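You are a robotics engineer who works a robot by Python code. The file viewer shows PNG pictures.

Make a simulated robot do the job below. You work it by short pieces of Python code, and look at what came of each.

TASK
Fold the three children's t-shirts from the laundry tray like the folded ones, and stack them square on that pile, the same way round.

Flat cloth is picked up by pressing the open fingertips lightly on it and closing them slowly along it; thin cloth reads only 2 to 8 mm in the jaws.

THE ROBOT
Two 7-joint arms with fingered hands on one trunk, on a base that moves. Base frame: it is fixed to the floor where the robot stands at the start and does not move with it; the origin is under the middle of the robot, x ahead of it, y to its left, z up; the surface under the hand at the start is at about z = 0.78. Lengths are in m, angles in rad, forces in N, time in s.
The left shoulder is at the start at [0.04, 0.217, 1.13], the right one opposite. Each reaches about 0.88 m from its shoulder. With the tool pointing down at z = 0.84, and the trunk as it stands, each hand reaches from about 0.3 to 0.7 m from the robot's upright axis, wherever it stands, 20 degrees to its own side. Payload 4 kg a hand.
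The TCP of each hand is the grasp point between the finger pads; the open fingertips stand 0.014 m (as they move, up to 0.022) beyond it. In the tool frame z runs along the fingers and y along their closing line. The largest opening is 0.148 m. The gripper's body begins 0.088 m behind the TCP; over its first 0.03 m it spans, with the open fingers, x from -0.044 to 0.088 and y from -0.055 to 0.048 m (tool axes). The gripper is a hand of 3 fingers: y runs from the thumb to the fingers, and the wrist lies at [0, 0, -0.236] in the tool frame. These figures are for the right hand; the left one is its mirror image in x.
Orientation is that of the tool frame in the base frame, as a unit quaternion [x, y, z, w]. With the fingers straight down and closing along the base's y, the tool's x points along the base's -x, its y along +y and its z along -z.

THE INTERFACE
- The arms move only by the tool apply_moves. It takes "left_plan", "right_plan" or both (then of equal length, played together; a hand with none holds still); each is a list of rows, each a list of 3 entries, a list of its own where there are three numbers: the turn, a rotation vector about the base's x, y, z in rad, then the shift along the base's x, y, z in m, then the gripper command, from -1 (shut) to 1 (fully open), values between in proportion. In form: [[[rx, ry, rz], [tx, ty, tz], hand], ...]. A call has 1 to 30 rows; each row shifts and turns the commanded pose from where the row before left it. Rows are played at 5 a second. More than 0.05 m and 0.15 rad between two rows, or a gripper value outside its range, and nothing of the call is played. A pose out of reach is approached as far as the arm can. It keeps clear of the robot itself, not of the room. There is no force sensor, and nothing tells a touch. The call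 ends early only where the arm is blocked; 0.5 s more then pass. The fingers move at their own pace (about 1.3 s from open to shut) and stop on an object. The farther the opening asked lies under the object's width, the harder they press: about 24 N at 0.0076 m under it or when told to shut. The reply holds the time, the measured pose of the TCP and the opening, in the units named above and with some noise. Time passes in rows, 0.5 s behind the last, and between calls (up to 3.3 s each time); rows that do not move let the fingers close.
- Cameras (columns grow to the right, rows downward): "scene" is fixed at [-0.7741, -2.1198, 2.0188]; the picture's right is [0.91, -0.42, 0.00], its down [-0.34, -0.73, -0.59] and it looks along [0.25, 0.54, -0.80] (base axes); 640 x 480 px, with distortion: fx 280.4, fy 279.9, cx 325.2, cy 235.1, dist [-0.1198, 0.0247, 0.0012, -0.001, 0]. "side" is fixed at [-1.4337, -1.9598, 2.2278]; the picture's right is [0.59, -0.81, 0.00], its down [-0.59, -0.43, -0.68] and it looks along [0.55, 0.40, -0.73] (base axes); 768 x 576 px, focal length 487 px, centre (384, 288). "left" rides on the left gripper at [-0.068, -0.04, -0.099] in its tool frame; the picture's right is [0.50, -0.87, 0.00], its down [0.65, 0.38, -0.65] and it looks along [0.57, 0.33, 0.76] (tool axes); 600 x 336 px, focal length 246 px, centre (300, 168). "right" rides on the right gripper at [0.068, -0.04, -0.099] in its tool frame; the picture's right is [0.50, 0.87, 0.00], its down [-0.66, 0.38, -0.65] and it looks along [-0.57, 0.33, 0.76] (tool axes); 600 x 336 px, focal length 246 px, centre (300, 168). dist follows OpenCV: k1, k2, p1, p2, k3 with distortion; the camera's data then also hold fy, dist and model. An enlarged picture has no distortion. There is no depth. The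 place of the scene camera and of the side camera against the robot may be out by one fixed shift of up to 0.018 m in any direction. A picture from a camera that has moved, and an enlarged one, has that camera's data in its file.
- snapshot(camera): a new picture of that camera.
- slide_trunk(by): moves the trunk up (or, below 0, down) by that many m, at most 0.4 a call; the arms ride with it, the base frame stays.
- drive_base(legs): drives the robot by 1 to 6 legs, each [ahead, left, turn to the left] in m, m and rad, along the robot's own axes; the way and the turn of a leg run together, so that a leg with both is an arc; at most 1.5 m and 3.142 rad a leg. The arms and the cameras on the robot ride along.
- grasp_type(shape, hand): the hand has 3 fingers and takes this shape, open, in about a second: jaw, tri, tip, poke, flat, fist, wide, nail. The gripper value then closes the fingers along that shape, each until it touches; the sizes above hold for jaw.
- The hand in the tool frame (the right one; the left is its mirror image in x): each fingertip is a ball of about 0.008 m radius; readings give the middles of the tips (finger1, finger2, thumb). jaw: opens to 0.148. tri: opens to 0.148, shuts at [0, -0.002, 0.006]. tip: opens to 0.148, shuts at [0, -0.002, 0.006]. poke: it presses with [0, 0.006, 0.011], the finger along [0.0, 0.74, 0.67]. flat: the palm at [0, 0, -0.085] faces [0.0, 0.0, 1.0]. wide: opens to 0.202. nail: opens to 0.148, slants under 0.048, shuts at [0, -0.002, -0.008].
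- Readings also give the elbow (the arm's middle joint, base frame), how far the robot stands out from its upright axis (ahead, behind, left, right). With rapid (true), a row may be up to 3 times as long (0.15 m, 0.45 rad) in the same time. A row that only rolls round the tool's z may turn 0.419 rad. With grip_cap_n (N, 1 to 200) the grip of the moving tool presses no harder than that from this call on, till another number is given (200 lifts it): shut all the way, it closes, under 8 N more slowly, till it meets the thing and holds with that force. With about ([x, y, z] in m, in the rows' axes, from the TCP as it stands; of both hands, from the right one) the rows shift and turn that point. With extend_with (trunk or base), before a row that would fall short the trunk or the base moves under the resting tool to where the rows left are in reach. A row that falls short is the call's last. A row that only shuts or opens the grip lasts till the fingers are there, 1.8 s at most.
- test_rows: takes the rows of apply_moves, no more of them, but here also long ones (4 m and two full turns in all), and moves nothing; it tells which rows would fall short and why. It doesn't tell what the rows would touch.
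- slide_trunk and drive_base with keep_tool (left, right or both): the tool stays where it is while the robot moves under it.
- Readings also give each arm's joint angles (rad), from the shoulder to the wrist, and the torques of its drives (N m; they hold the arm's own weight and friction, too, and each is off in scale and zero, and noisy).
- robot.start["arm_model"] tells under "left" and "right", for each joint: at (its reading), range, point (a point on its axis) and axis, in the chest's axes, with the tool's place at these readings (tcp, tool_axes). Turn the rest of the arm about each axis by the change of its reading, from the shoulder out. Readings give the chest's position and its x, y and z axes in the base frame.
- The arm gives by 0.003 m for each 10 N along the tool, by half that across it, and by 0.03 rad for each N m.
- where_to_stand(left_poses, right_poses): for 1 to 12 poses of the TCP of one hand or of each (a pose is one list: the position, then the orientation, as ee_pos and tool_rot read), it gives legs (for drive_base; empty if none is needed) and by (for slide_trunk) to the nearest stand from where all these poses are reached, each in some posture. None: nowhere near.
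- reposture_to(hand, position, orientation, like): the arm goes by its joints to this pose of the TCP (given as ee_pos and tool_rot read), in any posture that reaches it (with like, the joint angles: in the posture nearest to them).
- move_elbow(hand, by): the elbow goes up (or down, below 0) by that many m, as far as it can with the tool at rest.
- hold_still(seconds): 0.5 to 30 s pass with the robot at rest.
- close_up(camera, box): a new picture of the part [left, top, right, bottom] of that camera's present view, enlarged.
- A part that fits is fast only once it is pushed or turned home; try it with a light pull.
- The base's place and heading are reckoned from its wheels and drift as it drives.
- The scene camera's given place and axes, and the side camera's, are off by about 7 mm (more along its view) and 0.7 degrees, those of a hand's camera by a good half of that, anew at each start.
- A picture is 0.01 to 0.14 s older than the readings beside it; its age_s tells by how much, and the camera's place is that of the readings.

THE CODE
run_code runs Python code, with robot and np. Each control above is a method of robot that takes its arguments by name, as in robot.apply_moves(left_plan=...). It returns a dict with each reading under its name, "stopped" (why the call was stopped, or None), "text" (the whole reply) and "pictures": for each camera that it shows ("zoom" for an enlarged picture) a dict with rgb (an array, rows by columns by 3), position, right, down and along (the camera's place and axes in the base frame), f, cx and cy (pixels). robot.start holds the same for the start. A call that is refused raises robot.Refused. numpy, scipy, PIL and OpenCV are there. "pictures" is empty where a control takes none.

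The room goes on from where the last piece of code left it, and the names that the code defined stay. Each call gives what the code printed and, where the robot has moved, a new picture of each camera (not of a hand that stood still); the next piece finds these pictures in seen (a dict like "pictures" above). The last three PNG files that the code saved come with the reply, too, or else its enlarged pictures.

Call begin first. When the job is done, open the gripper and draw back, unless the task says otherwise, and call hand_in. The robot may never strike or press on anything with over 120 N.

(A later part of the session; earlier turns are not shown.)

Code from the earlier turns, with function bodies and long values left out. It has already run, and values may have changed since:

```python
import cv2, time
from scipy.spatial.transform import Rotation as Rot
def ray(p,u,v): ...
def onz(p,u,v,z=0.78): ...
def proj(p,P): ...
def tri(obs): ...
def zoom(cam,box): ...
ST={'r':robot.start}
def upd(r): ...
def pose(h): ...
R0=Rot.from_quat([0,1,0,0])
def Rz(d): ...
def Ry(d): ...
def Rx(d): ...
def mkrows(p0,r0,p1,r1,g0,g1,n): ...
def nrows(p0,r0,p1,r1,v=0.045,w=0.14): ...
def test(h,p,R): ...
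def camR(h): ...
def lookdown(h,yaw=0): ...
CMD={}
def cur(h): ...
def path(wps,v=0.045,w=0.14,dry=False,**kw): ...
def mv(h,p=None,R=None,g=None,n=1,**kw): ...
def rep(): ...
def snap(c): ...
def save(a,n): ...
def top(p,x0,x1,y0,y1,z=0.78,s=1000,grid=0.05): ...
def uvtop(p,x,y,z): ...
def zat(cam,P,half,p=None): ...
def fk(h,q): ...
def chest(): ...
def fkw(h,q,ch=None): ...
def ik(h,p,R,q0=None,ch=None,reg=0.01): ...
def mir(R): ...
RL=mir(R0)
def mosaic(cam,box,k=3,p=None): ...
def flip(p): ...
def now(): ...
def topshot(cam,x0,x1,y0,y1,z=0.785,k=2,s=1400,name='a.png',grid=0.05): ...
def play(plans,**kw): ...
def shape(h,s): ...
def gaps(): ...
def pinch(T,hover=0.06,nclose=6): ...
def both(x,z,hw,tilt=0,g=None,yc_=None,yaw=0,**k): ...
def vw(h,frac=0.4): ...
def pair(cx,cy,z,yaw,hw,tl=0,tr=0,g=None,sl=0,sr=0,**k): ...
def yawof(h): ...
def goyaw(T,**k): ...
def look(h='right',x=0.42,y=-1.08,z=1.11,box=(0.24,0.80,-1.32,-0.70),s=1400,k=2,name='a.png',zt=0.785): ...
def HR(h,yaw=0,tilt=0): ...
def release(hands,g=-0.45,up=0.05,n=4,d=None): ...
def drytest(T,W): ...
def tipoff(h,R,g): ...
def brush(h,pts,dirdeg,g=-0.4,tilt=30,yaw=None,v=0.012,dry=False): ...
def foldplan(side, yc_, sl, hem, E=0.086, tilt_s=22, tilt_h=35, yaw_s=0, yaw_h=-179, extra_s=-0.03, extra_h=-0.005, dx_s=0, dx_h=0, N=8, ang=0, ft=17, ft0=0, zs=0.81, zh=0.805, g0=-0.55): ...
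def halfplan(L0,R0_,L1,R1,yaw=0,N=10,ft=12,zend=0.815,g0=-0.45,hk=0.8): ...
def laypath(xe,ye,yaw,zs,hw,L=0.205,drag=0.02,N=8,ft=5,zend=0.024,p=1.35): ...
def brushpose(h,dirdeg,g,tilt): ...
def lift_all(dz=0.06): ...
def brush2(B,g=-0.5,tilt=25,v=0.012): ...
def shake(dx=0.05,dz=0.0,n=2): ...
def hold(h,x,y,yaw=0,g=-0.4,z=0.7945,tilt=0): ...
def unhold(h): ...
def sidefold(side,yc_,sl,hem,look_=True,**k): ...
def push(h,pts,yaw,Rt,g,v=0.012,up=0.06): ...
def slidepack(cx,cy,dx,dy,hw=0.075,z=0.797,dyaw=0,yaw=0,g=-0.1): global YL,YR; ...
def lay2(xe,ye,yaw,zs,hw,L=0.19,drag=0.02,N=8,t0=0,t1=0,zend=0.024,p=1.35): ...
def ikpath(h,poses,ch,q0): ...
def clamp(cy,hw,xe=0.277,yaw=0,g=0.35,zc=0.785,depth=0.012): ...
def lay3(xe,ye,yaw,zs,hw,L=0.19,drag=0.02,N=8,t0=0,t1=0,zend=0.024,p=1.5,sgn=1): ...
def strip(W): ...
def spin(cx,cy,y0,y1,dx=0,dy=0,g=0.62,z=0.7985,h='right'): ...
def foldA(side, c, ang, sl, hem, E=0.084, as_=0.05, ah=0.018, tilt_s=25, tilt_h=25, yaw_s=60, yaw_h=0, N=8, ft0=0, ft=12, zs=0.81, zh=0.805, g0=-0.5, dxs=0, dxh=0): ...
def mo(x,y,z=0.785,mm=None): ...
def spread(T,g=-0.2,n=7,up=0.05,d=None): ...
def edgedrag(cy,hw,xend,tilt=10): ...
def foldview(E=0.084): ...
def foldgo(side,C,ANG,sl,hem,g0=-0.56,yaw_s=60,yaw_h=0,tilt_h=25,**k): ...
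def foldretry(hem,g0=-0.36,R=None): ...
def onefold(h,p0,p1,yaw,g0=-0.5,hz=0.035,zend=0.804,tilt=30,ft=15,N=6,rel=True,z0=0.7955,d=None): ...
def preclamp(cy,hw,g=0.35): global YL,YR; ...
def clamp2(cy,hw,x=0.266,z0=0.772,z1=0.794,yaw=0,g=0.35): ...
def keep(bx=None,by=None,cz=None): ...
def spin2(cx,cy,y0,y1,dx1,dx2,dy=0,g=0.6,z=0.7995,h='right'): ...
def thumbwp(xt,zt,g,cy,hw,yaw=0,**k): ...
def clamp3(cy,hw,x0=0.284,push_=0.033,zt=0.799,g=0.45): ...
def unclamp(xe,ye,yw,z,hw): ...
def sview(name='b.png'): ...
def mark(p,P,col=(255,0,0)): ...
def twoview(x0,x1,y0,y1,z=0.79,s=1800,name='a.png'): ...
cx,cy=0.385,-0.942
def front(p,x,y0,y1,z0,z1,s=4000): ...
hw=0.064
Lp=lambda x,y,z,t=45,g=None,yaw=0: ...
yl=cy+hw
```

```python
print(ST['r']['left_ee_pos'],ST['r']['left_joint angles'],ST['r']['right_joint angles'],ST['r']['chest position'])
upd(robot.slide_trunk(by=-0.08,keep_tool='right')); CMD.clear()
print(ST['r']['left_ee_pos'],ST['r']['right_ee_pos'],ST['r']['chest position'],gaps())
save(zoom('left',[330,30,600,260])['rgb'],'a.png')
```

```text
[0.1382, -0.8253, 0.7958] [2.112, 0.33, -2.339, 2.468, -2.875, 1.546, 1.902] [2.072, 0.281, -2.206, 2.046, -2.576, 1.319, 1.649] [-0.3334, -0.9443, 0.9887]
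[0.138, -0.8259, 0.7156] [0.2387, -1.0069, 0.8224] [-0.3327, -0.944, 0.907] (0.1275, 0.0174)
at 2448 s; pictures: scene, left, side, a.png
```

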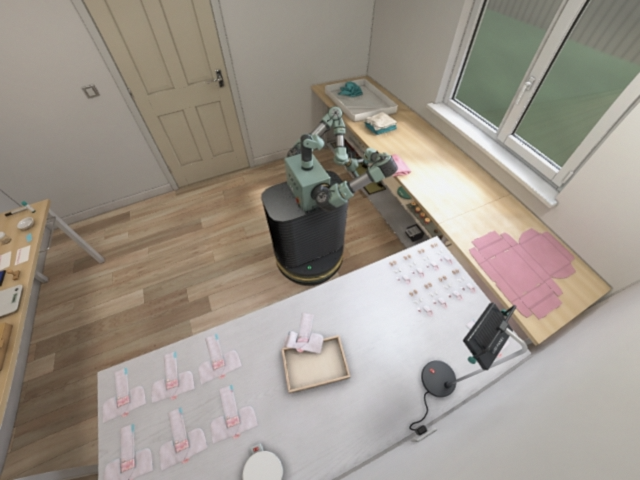

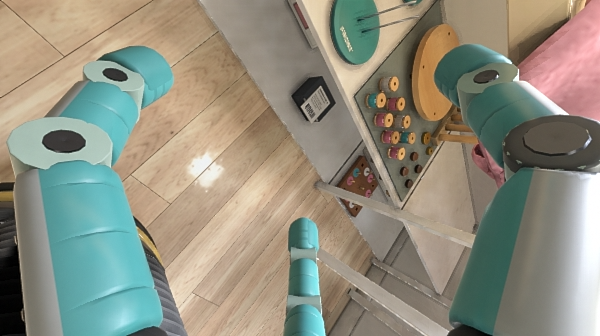

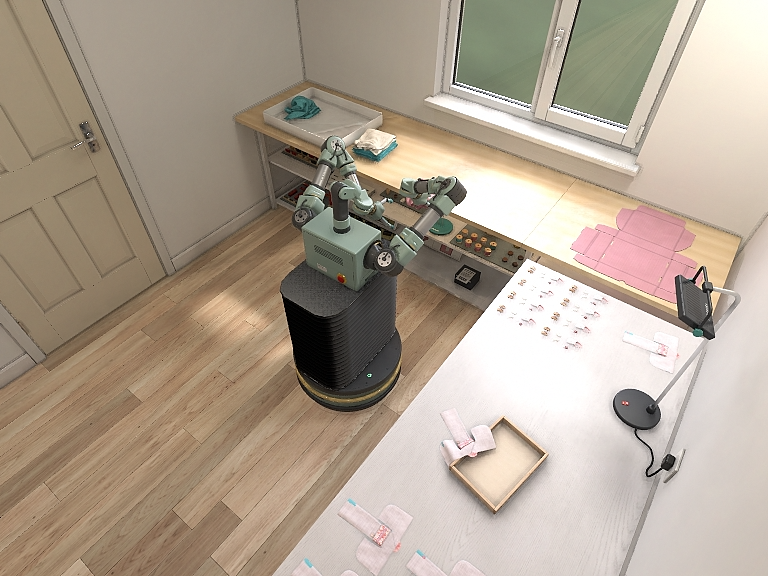

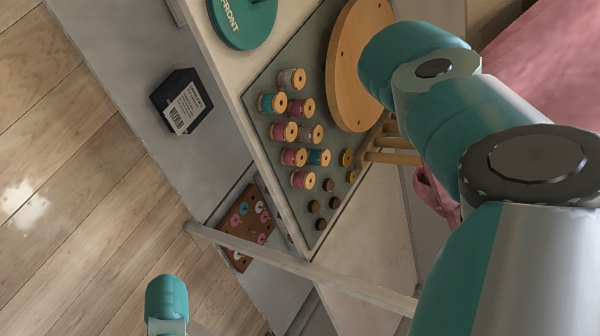

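```python
camL=np.array([-0.068,-0.04,-0.099]); al=np.array([0.57,0.33,0.76]); dn=np.array([0.65,0.38,-0.65])
vdir=al+dn*(-60/246); vdir/=np.linalg.norm(vdir)
Tg=np.array([0.27,-0.92,0.755]); res=[]
q0=np.array(ST['r']['left_joint angles']); p0,r0=cur('left')
for C in [(0.12,-0.70,0.74),(0.05,-0.76,0.74),(0.16,-0.66,0.76),(0.08,-0.72,0.78),(0.02,-0.82,0.76)]:
    C=np.array(C); d=(Tg-C)/np.linalg.norm(Tg-C)
    w=r0.apply(vdir); ax=np.cross(w,d); Ra=Rot.from_rotvec(ax/np.linalg.norm(ax)*np.arccos(w@d))
    for roll in range(-120,121,30):
        R=Rot.from_rotvec(d*np.radians(roll))*Ra*r0; p=C-R.apply(camL)
        tips=p+R.apply([[0.079,0.049,0.014],[-0.079,0.049,0.014],[0,-0.09,0.014],[0,0,-0.236]])
        if tips[:,0].max()>0.255: continue
        q,e1,e2=ik('left',p,R,q0)
        if e1<0.004 and e2<0.02: res.append((np.abs(q-q0).max(),tuple(C),roll,p,R,q,tips))
res.sort(key=lambda r:r[0])
for r in res[:10]: print(round(r[0],2),r[1],r[2],np.round(r[3],3),np.round(r[4].apply([0,0,1]),2),np.round(r[5],2),np.round(r[6][3],2))
```

```text
0.88 (np.float64(0.08), np.float64(-0.72), np.float64(0.78)) -60 [ 0.158 -0.819  0.79 ] [ 0.73 -0.47 -0.49] [ 1.48  1.   -1.46  2.45 -2.81  1.19  2.36] [-0.01 -0.71  0.91]
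0.92 (np.float64(0.08), np.float64(-0.72), np.float64(0.78)) -90 [ 0.167 -0.811  0.793] [ 0.56 -0.63 -0.54] [ 1.82  1.07 -1.84  2.25 -2.2   0.63  2.65] [ 0.04 -0.66  0.92]
1.05 (np.float64(0.12), np.float64(-0.7), np.float64(0.74)) -60 [ 0.181 -0.807  0.769] [ 0.66 -0.65 -0.37] [ 1.61  1.1  -1.81  2.26 -2.81  0.49  2.65] [ 0.03 -0.65  0.86]
1.28 (np.float64(0.05), np.float64(-0.76), np.float64(0.74)) -120 [ 0.156 -0.823  0.769] [ 0.61 -0.71 -0.35] [ 0.99  1.08 -1.06  2.31 -2.43  0.69  2.95] [ 0.01 -0.66  0.85]
1.41 (np.float64(0.12), np.float64(-0.7), np.float64(0.74)) -90 [ 0.191 -0.8    0.771] [ 0.46 -0.79 -0.4 ] [ 1.44  1.11 -1.54  2.02 -1.46  0.45  1.78] [ 0.08 -0.61  0.87]
1.48 (np.float64(0.08), np.float64(-0.72), np.float64(0.78)) -120 [ 0.176 -0.802  0.79 ] [ 0.4  -0.79 -0.46] [ 1.54  1.11 -1.56  2.03 -1.4   0.58  2.23] [ 0.08 -0.62  0.9 ]
1.57 (np.float64(0.16), np.float64(-0.66), np.float64(0.76)) 0 [ 0.186 -0.784  0.763] [ 0.76 -0.64 -0.13] [ 0.59  1.05 -0.77  2.25 -2.81  0.47  1.32] [ 0.01 -0.63  0.79]
1.82 (np.float64(0.16), np.float64(-0.66), np.float64(0.76)) 30 [ 0.187 -0.783  0.75 ] [ 0.75 -0.65  0.11] [ 0.3   0.88 -0.54  2.13 -2.81  0.14  0.78] [ 0.01 -0.63  0.72]
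1.98 (np.float64(0.12), np.float64(-0.7), np.float64(0.74)) 60 [ 0.178 -0.812  0.727] [ 0.72 -0.56  0.41] [ 0.13  0.57 -0.45  1.95 -2.81 -0.27  0.1 ] [ 0.01 -0.68  0.63]
2.07 (np.float64(0.12), np.float64(-0.7), np.float64(0.74)) 30 [ 0.172 -0.816  0.737] [ 0.85 -0.49  0.22] [ 0.05  0.44 -0.29  2.2  -2.81  0.31  0.2 ] [-0.03 -0.7   0.68]
at 2448 s; pictures: none, as the robot has not moved
```

```python
r=res[2]; 
W=[{'left':([0.14,-0.81,0.76],None,1)},{'left':(r[3]+[-0.012,0.012,0],r[4],1),'w':0.1}]
t=path(W,dry=True); print(t[:600])
if 'short' not in t:
    path(W); save(zoom('left',[180,10,440,210])['rgb'],'a.png')
```

```text
every row is in reach
left fingertips at the last pose, as now bent (base frame): [[0.127, -0.814, 0.712], [0.169, -0.838, 0.827], [0.221, -0.747, 0.759]]
at 2453 s; pictures: scene, left, side, a.png
```

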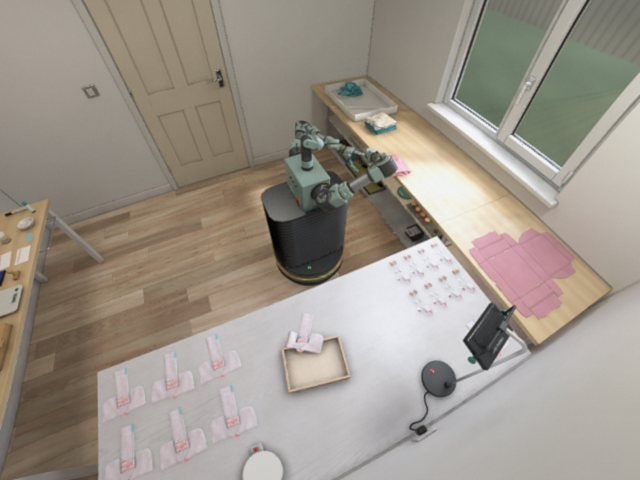

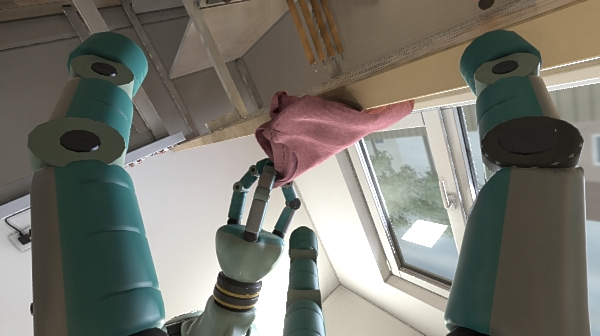

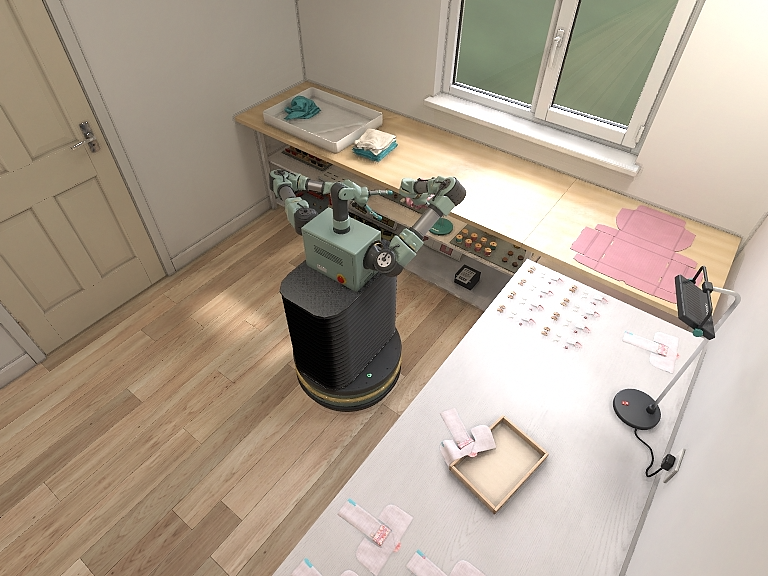

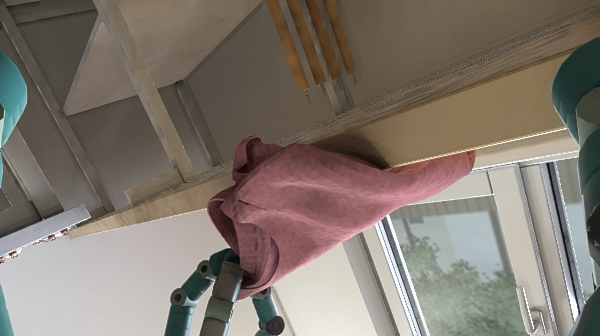

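```python
path([{'left':([0.14,-0.81,0.76],r0,1),'w':0.1},{'left':([0.14,-0.82,0.80],None,0)}])
upd(robot.slide_trunk(by=float(1.0-ST['r']['chest position'][2]),keep_tool='right')); CMD.clear()
W=[{'left':Lp(0.25,-0.82,0.92,t=35,g=0)},{'left':Lp(0.358,-0.925,0.88,t=25)},{'left':Lp(0.358,-0.925,0.835,t=25),'v':0.025},{'left':Lp(0.358,-0.925,0.812,t=25),'v':0.01}]
t=path(W+[{'left':Lp(0.40,-0.925,0.812,t=25)}],dry=True); print(t[:500])
if 'short' not in t:
    path(W); print(ST['r']['left_ee_pos'],gaps())
```

```text
every row is in reach
left fingertips at the last pose, as now bent (base frame): [[0.383, -0.887, 0.798], [0.383, -0.964, 0.798], [0.443, -0.927, 0.826]]
[0.3566, -0.926, 0.814] (0.0732, 0.0174)
at 2462 s; pictures: scene, left, side
```

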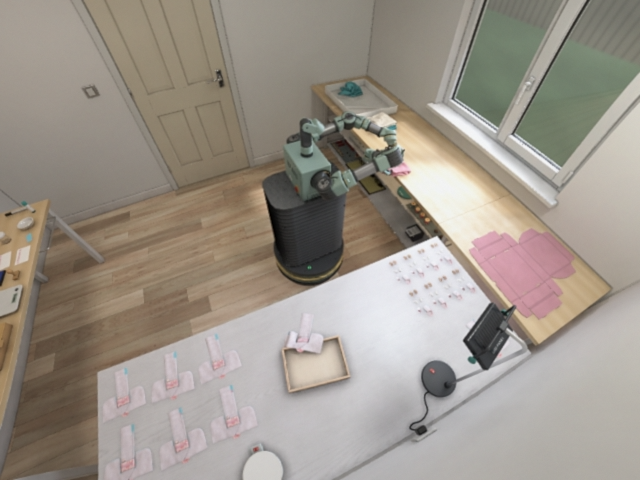

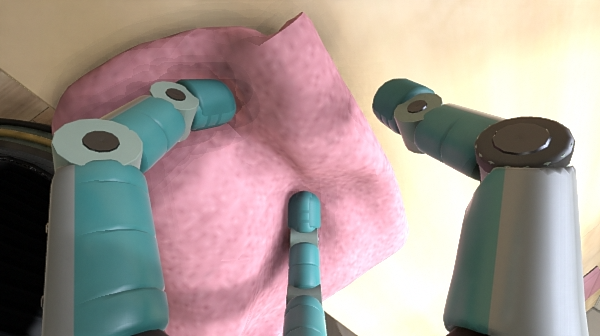

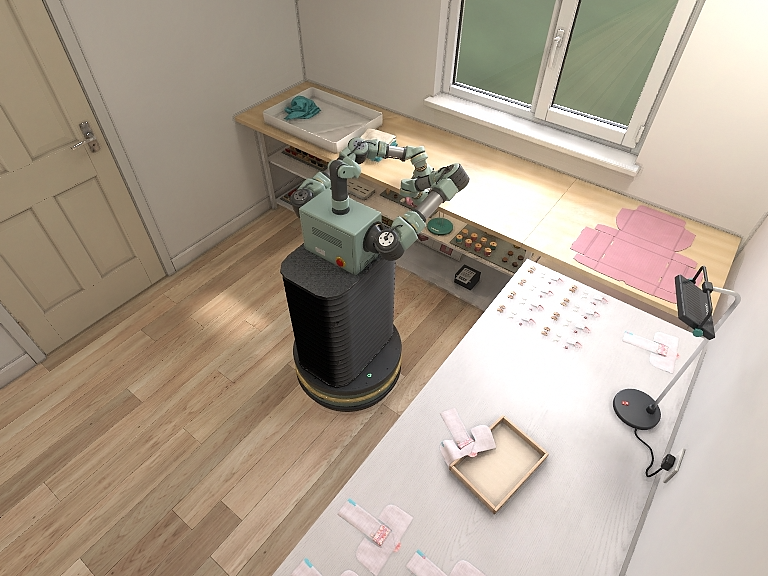

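```python
Rp=lambda x,y,z,t=45,g=None,yaw=0:(np.array([x,y,z]),Ry(-t)*Rz(yaw+90)*R0,g)
yr=cy-hw
path([{'right':Rp(0.238,yr,0.818,g=-0.45),'n':4},{'right':Rp(0.238,yr,0.818),'n':1},{'right':Rp(0.17,yr-0.01,0.822),'v':0.014}])
a=snap('right')['rgb']
path([{'right':Rp(0.17,yr-0.07,0.86,t=40,g=0.3),'v':0.03}]); b=snap('right')['rgb']
path([{'left':Lp(0.40,-0.925,0.812,t=25),'v':0.01}])
path([{'right':Rp(0.2,yr-0.12,0.98,t=20,g=0.3)}])
upd(robot.drive_base(legs=[[0.075,0,0]])); CMD.clear()
path([{'left':(cur('left')[0]+[0,0,0.07],None,None),'v':0.025}])
save(np.vstack([a,b]),'b.png')
upd(robot.slide_trunk(by=float(1.18-ST['r']['chest position'][2]))); CMD.clear()
bx,by,bh=ST['r']['robot x, y, heading']
upd(robot.drive_base(legs=[[-0.08-bx,0,-bh]])); CMD.clear()
print(ST['r']['left_ee_pos'],ST['r']['right_ee_pos'])
m=look(x=0.38,y=-1.01,box=(0.22,0.64,-1.12,-0.76),s=2400,zt=0.80)
```

```text
[0.6581, -0.9279, 1.0613] [0.4563, -1.1262, 1.1605]
at 2485 s; pictures: scene, right, left, side, b.png, a.png
```

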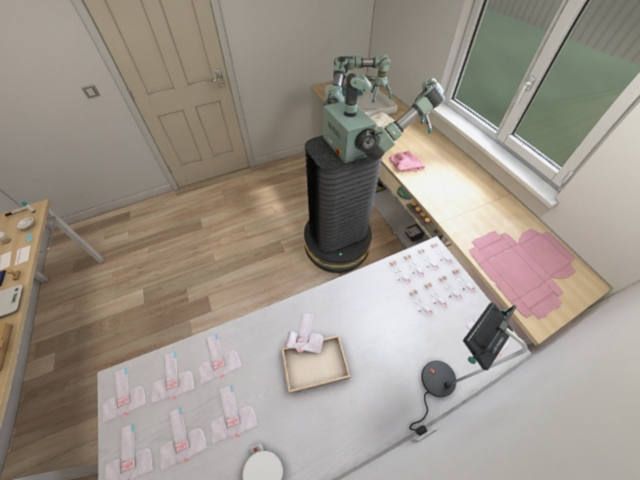

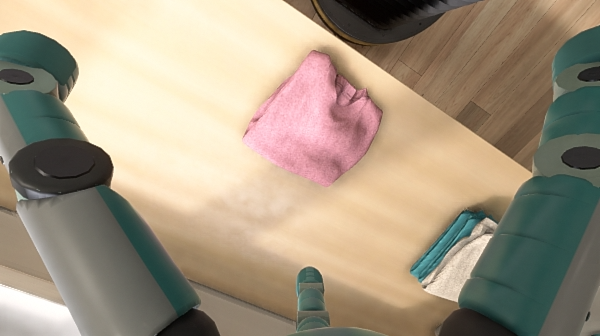

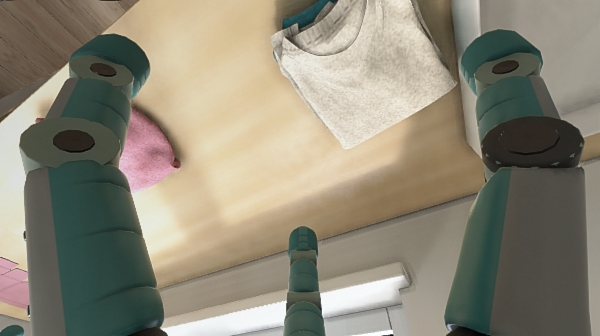

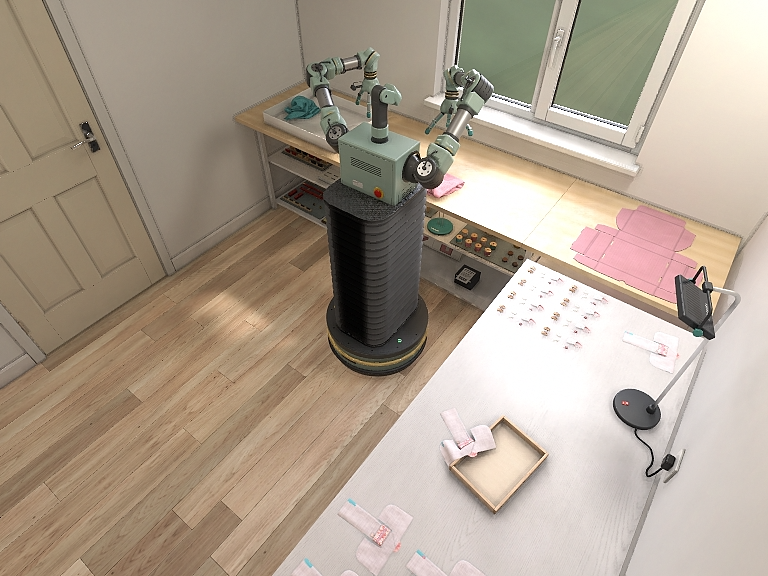

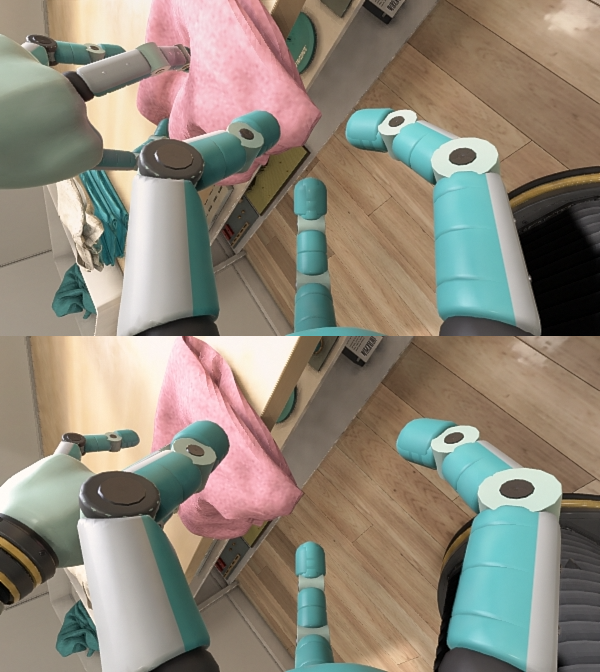

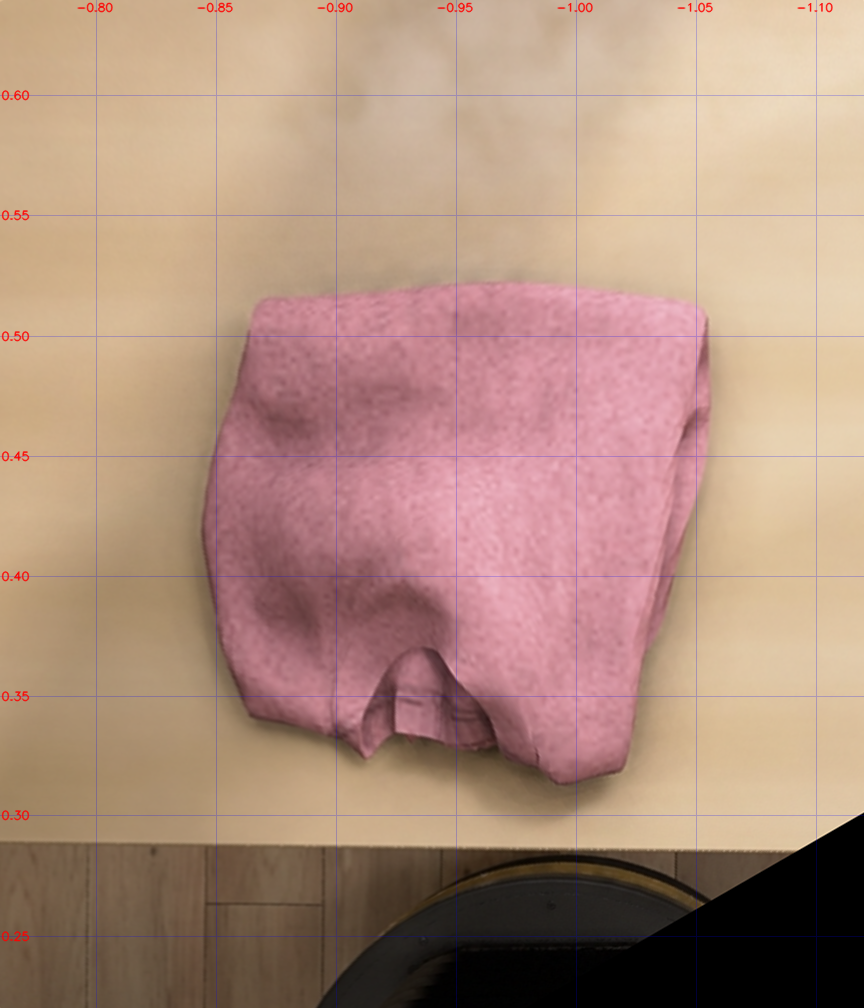

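```python
shape('right','jaw')
cx,cy=0.425,-0.95
goyaw({'right':([cx,cy,0.88],90,None,0.6)})
path([{'right':([cx,cy,0.83],None,None),'v':0.03},{'right':([cx,cy,0.7995],None,None),'v':0.012},{'right':([cx-0.07,cy,0.7995],HR('right',96),None),'v':0.012},{'right':([cx-0.07,cy,0.87],None,None),'v':0.025}])
path([{'right':([0.40,-1.08,1.04],None,None)}])
print(preclamp(cy,0.075))
print(ST['r']['robot x, y, heading'],ST['r']['left_ee_pos'],ST['r']['right_ee_pos'])
a=snap('right'); b=snap('left')
P=[[0.283,cy+d,0.781] for d in (-0.088,-0.062,0,0.062,0.088)]
save(cv2.resize(np.vstack([mark(a,P),mark(b,P)]),None,fx=1.6,fy=1.6),'a.png')
```

```text
True
[-0.3404, -0.9543, -0.006] [0.1697, -0.8747, 0.789] [0.168, -1.0243, 0.7903]
at 2505 s; pictures: scene, right, left, side, a.png
```

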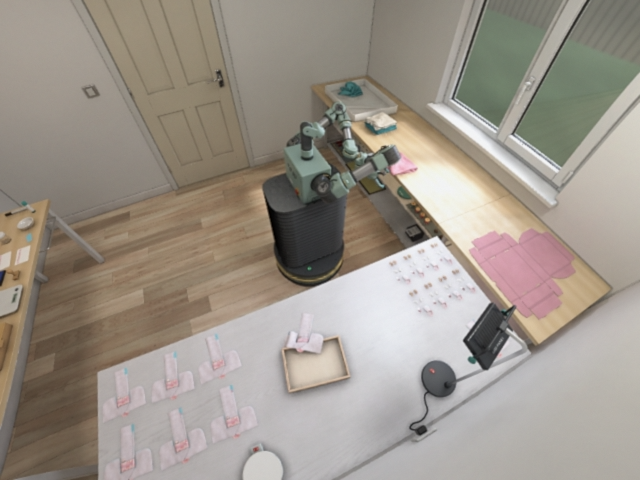

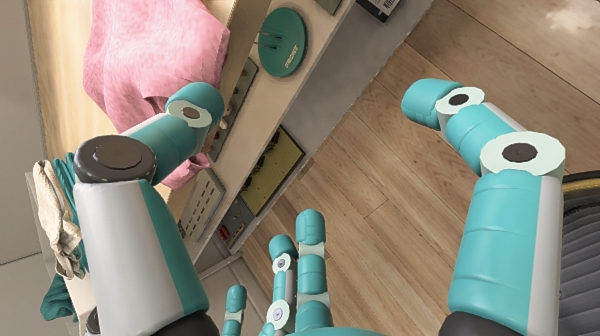

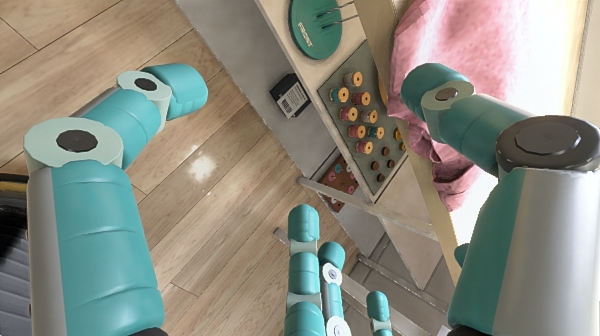

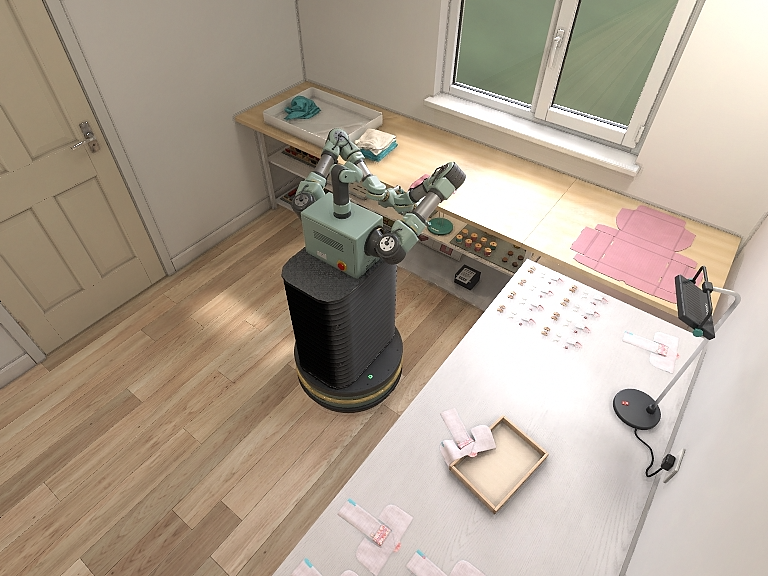

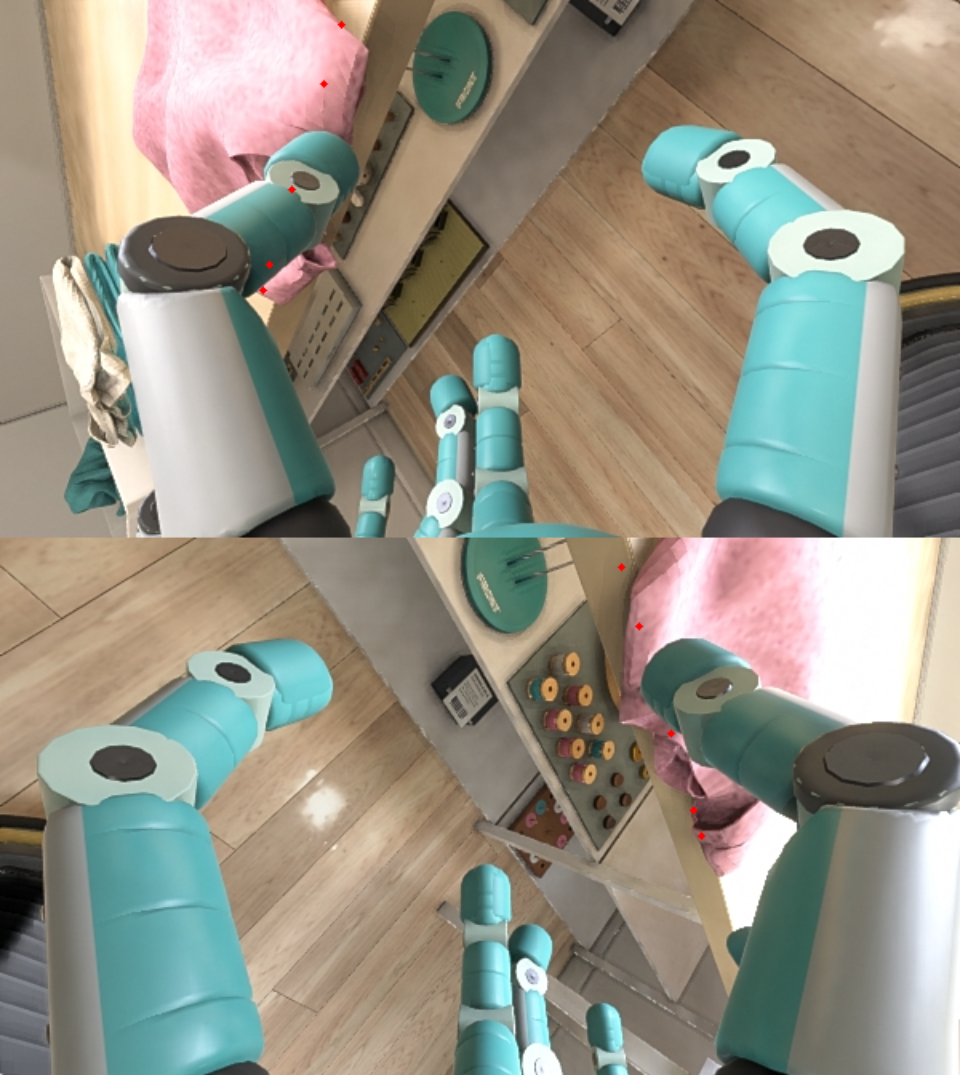

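```python
W=[{'left':(np.array([0.16,cy+0.09,0.80]),Ry(-50)*Rz(-90)*RL,1),'right':(np.array([0.16,cy-0.09,0.80]),Ry(-50)*Rz(90)*R0,1)}]
a0,b0=a,b
save(np.hstack([zoom('right',[90,0,290,200])['rgb'],zoom('left',[340,10,540,220])['rgb']]),'a.png')
print(tri([(a,334/1.6,265/1.6),(b,620/1.6,(722-538)/1.6)]))
print(tri([(a,366/1.6,50/1.6),(b,722/1.6,(876-538)/1.6)]))
print(tri([(a,283/1.6,304/1.6),(b,630/1.6,(590-538)/1.6)]))
print(onz(a,385/1.6,0,0.781),onz(b,598/1.6,0,0.781))
```

```text
(array([ 0.2532, -0.9207,  0.7703]), array([0.0063, 0.0063]))
(array([ 0.257 , -1.0427,  0.7958]), array([0.0073, 0.0073]))
(array([ 0.2688, -0.8676,  0.7827]), array([0.007, 0.007]))
[ 0.2631 -1.058   0.781 ] [ 0.2742 -0.8462  0.781 ]
at 2505 s; pictures: a.png
```

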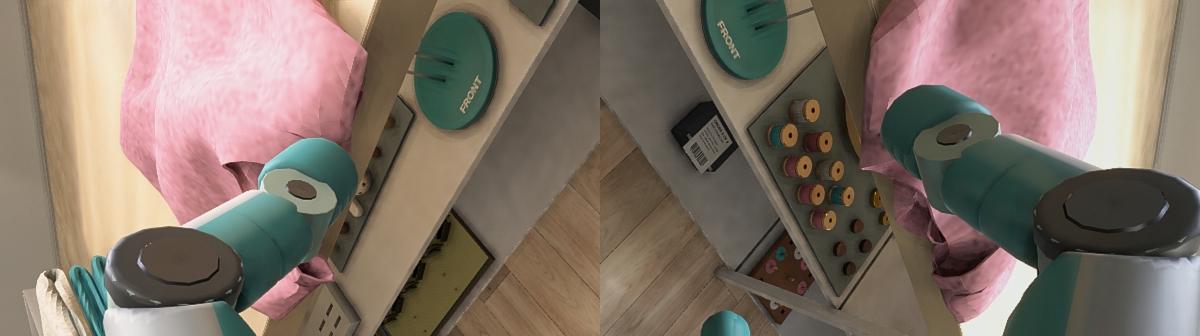

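```python
cy=-0.955; hw=0.065
a=clamp3(cy,hw,x0=0.302,push_=0.015,zt=0.799)
path([pair(0.262,cy,0.81,0,hw,45,45,v=0.012),pair(0.275,cy,0.86,0,hw,38,38,v=0.02)]); print(gaps())
b=np.vstack([snap('right')['rgb'],snap('left')['rgb']])
save(np.hstack([a,b]),'a.png'); save(zoom('scene',[360,130,440,190]),'c.png')
```

```text
clamp (0.018, 0.0176) [0.2667, -0.8907, 0.7981] [0.2639, -1.0198, 0.7967]
(0.0176, 0.0175)
at 2515 s; pictures: scene, right, left, side, a.png, c.png
```

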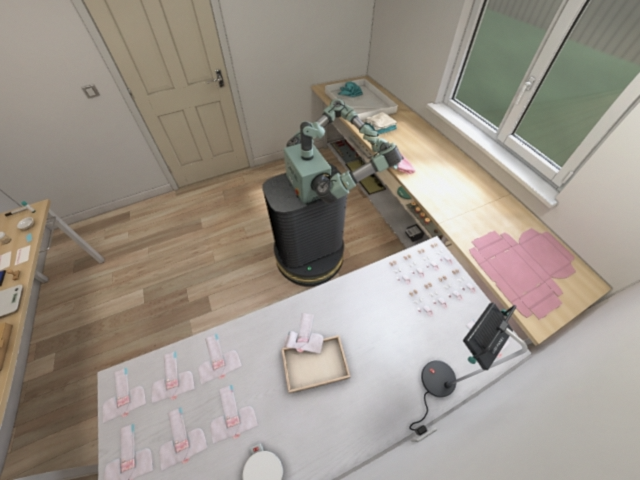

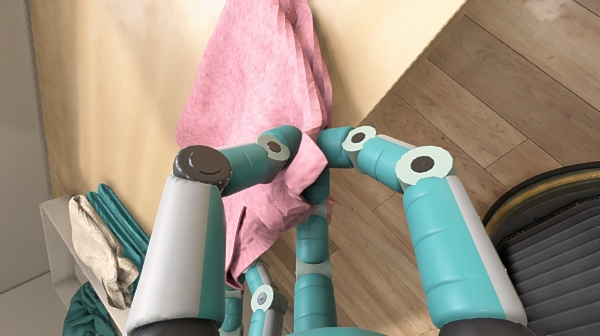

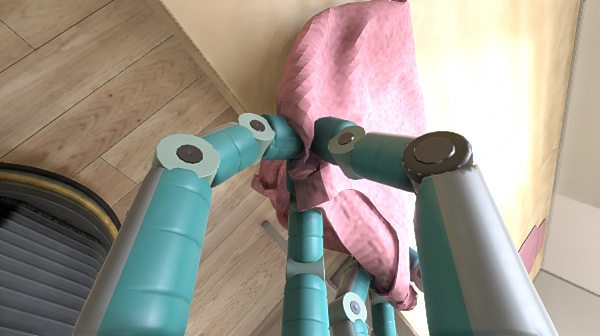

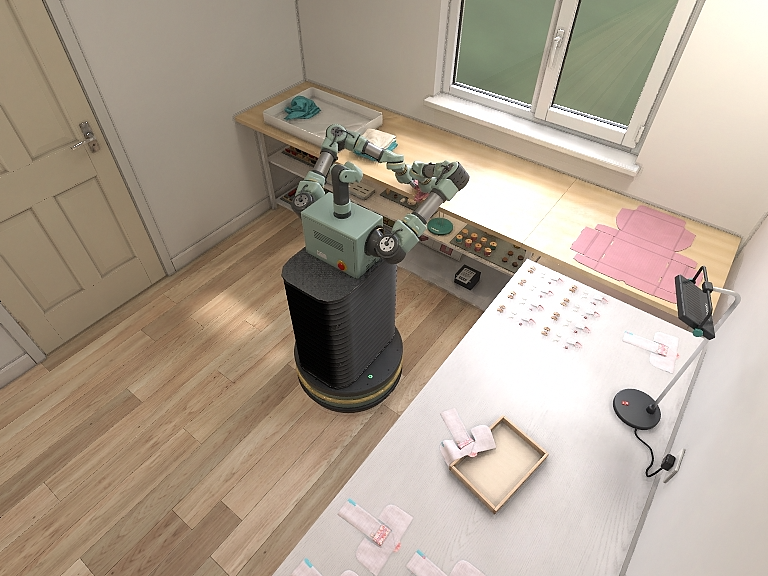

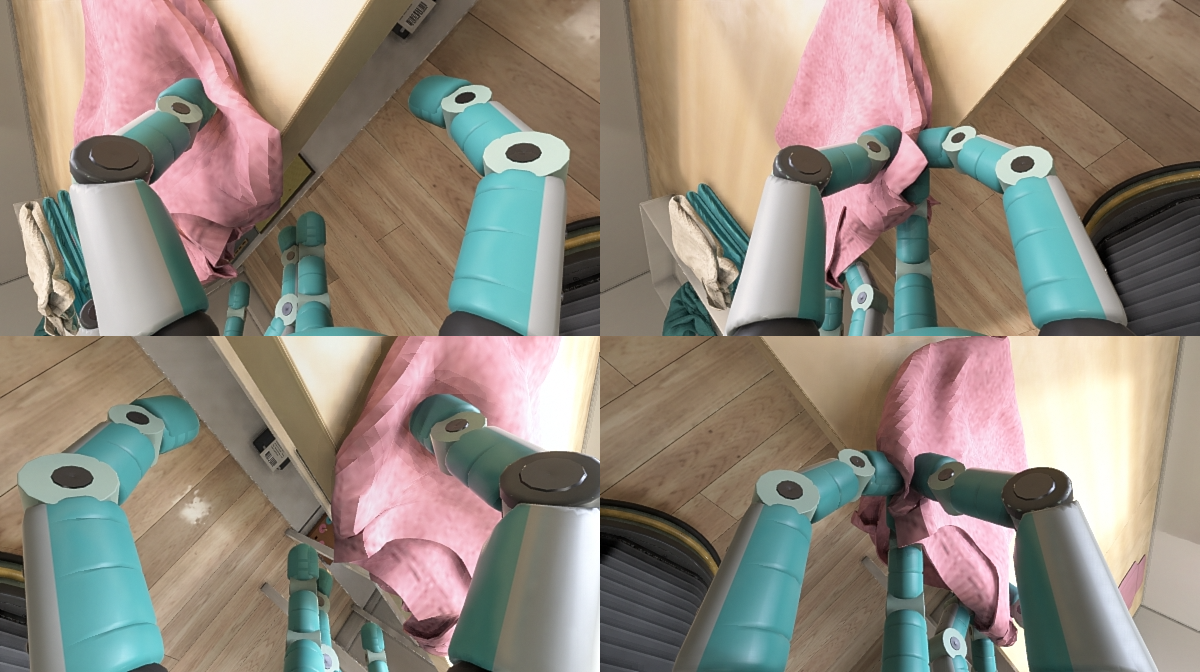

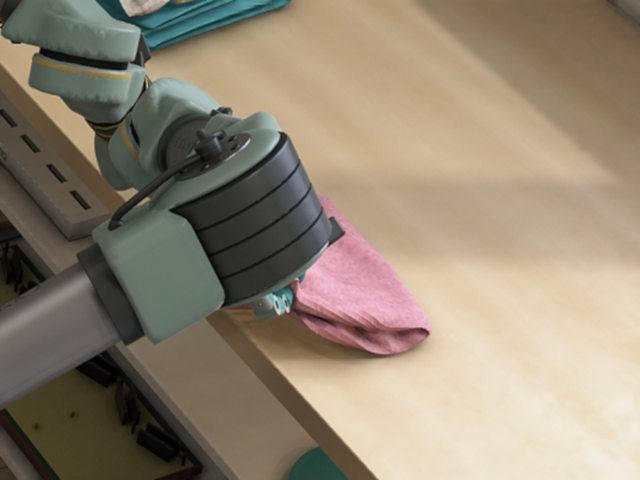

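```python
path([pair(0.30,cy,0.93,0,hw,28,28,v=0.025),pair(0.33,cy,0.985,0,hw,15,15,v=0.025)]); print(gaps())
keep(bx=-0.25,by=cy,cz=1.13)
save(zoom('side',[400,130,480,210]),'b.png'); save(zoom('scene',[370,120,450,185]),'c.png')
```

```text
(0.0172, 0.0176)
[-0.2475, -0.9553, 0.0] 1.1258 [0.3306, -0.889, 0.9844] [0.3277, -1.0204, 0.985]
at 2526 s; pictures: scene, right, left, side, b.png, c.png
```

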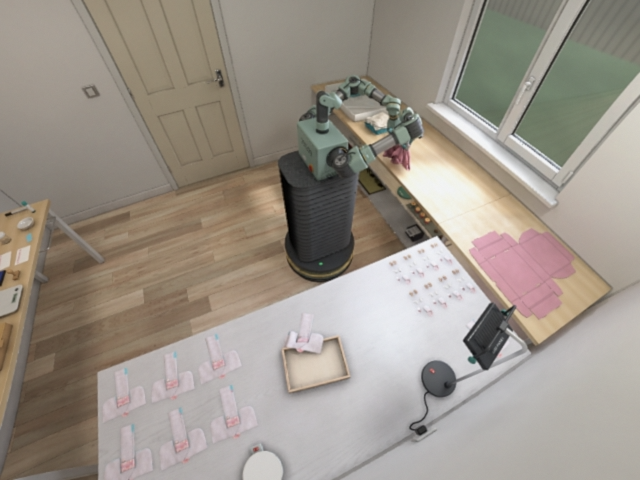

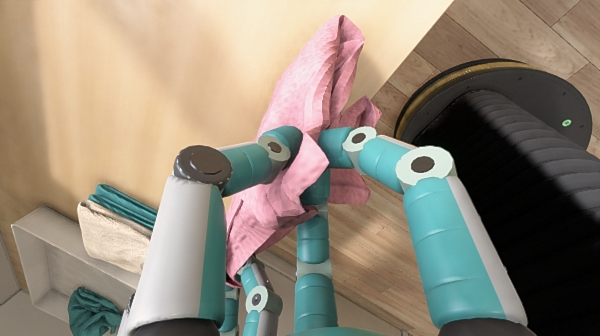

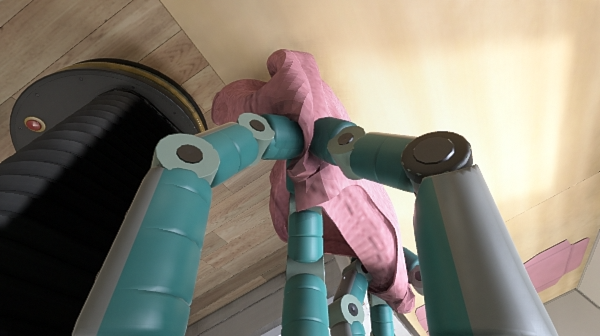

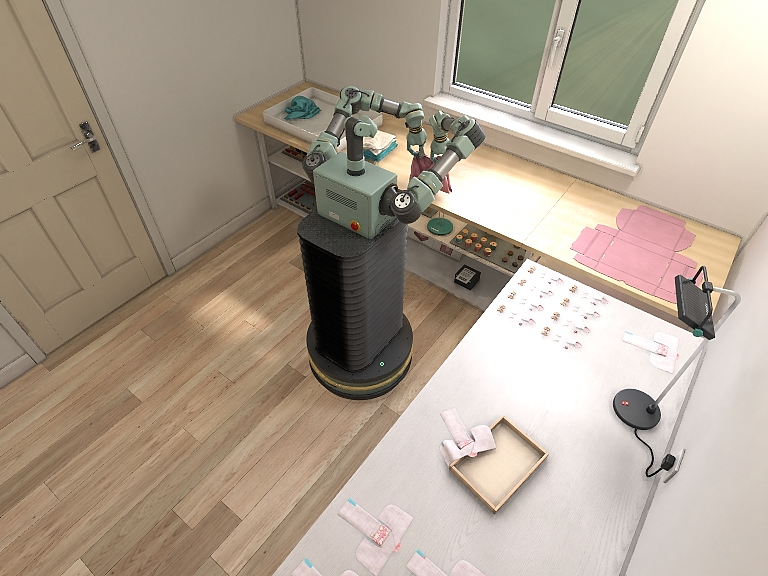

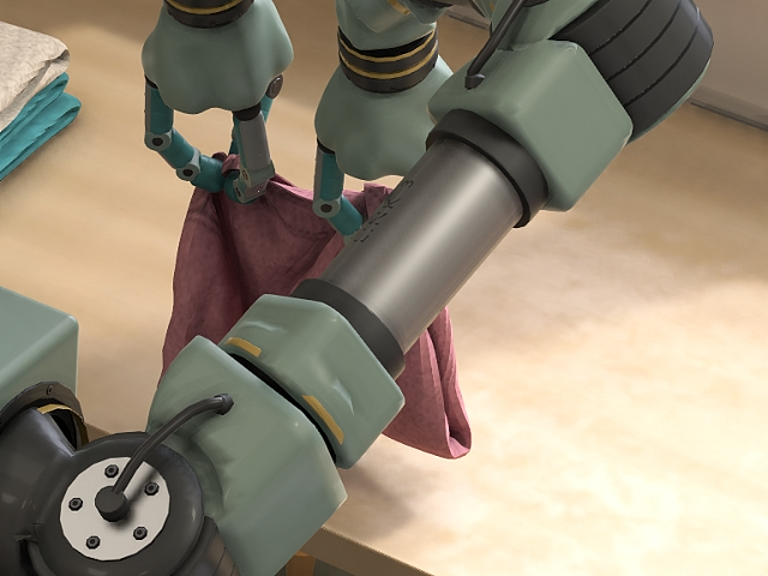

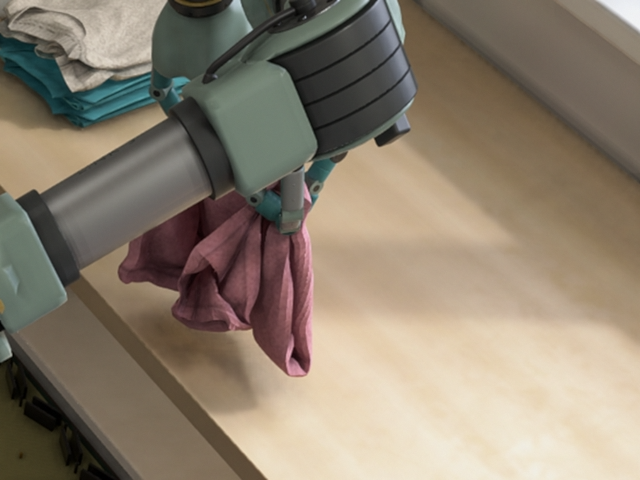

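```python
path([pair(0.38,cy,0.985,0,hw,12,12,v=0.025)])
keep(bx=-0.15,by=cy)
path([pair(0.39,cy,0.955,0,hw,5,5,v=0.02),pair(0.435,cy,0.915,0,hw,0,0,v=0.02)])
upd(robot.drive_base(legs=[[0.05,0,0]])); CMD.clear()
keep(bx=0.0,by=cy)
path([pair(0.525,cy,0.865,0,hw,-10,-10,v=0.02),pair(0.555,cy,0.826,0,hw,-16,-16,v=0.015)]); print(gaps())
a,b=twoview(0.26,0.66,cy-0.16,cy+0.16)
save(zoom('scene',[380,130,450,182]),'b.png')
```

```text
[-0.1481, -0.9543, -0.005] 1.1254 [0.3852, -0.8898, 0.9849] [0.3844, -1.021, 0.9852]
[0.0007, -0.9524, -0.001] 1.1264 [0.4861, -0.8905, 0.9158] [0.4874, -1.0206, 0.9152]
(0.0169, 0.0162)
at 2545 s; pictures: scene, right, left, side, a.png, b.png
```

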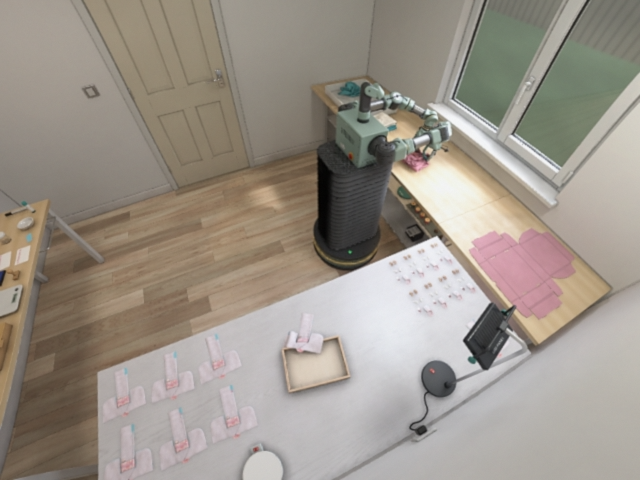

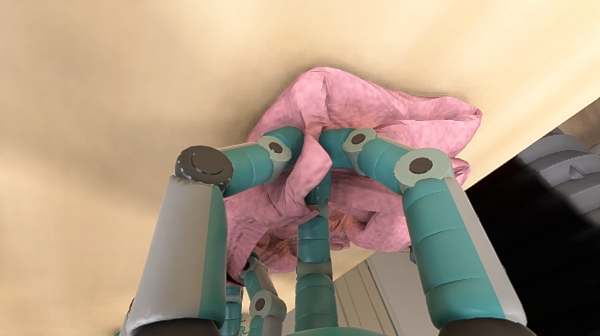

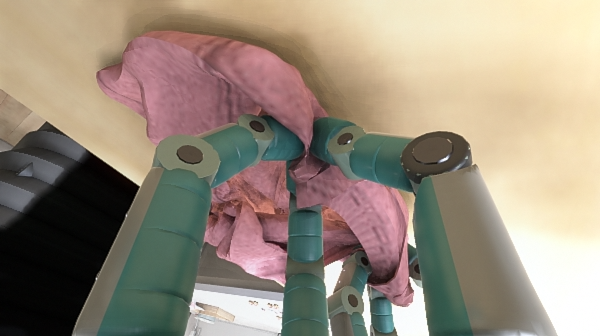

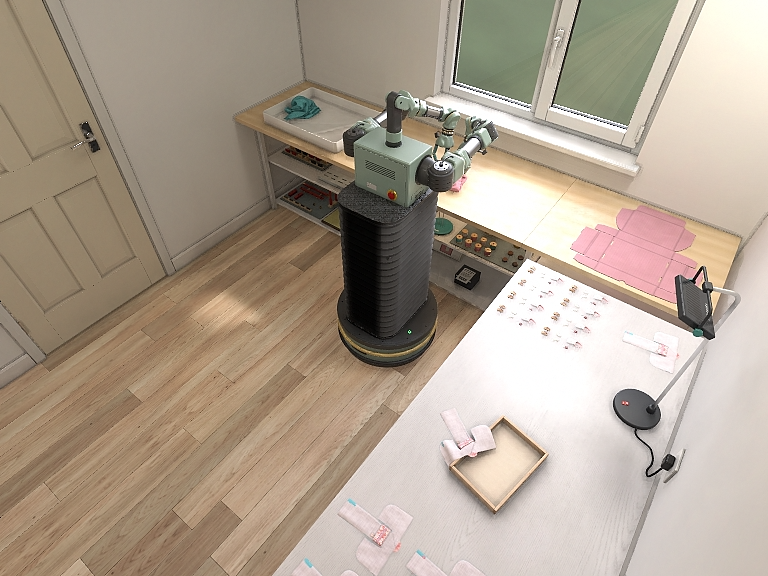

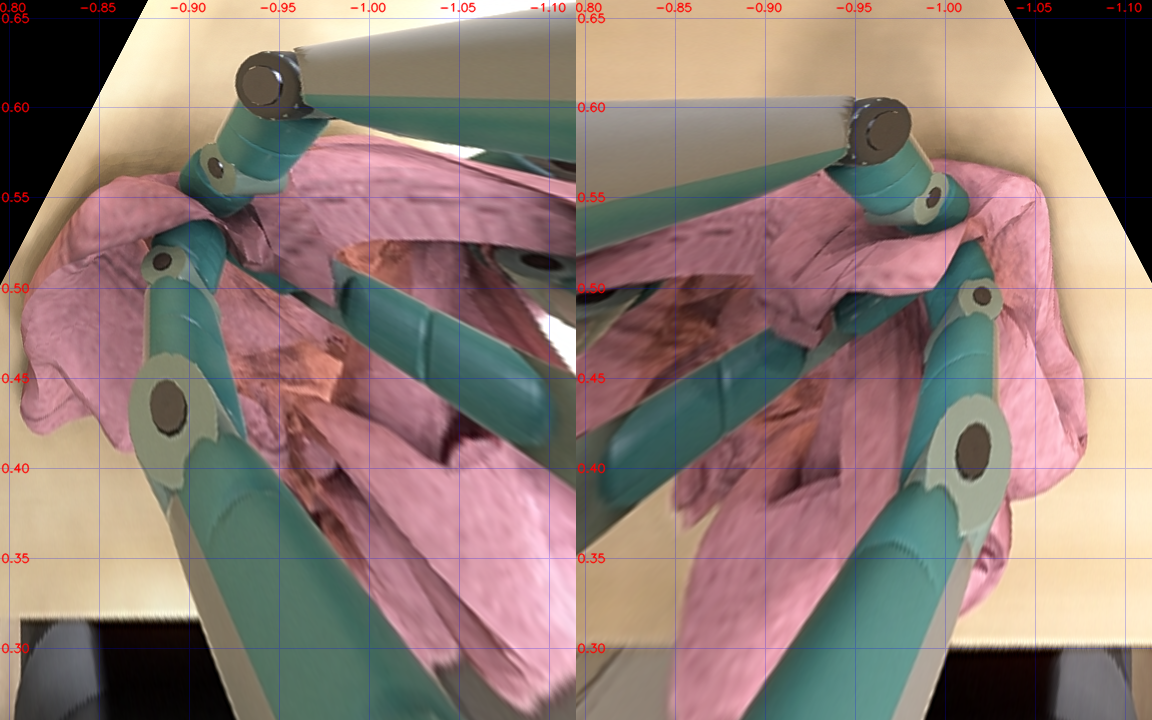

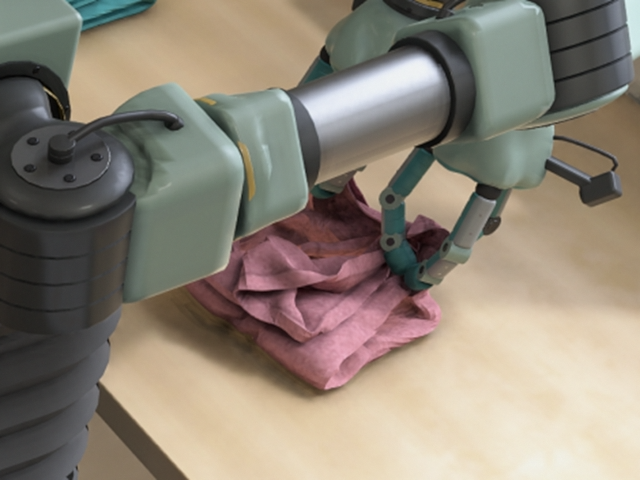

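```python
print(now())
W=[pair(0.615,cy,0.822,0,hw,-4,-4,v=0.015),pair(0.615,cy,0.818,0,hw,-4,-4,g=-0.3,n=5),pair(0.615,cy,0.818,0,hw,-4,-4,n=1),pair(0.63,cy,0.835,0,hw,0,0,g=0.0,v=0.01),pair(0.635,cy,0.88,0,hw,3,3,v=0.02)]
t=path(W,dry=True); print(t[:300])
if 'short' not in t:
    path(W); save(np.vstack([snap('right')['rgb'],snap('left')['rgb']]),'a.png'); save(zoom('scene',[380,130,450,182]),'b.png')
```

```text
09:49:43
every row is in reach
left fingertips at the last pose, as now bent (base frame): [[0.632, -0.883, 0.878], [0.632, -0.897, 0.878], [0.645, -0.89, 0.877]]
right fingertips at the last pose, as now bent (base frame): [[0.629, -1.026, 0.876], [0.629, -1.011, 0.877], [0.646, -1.019, 0.876]]
at 2551 s; pictures: scene, right, left, side, a.png, b.png
```

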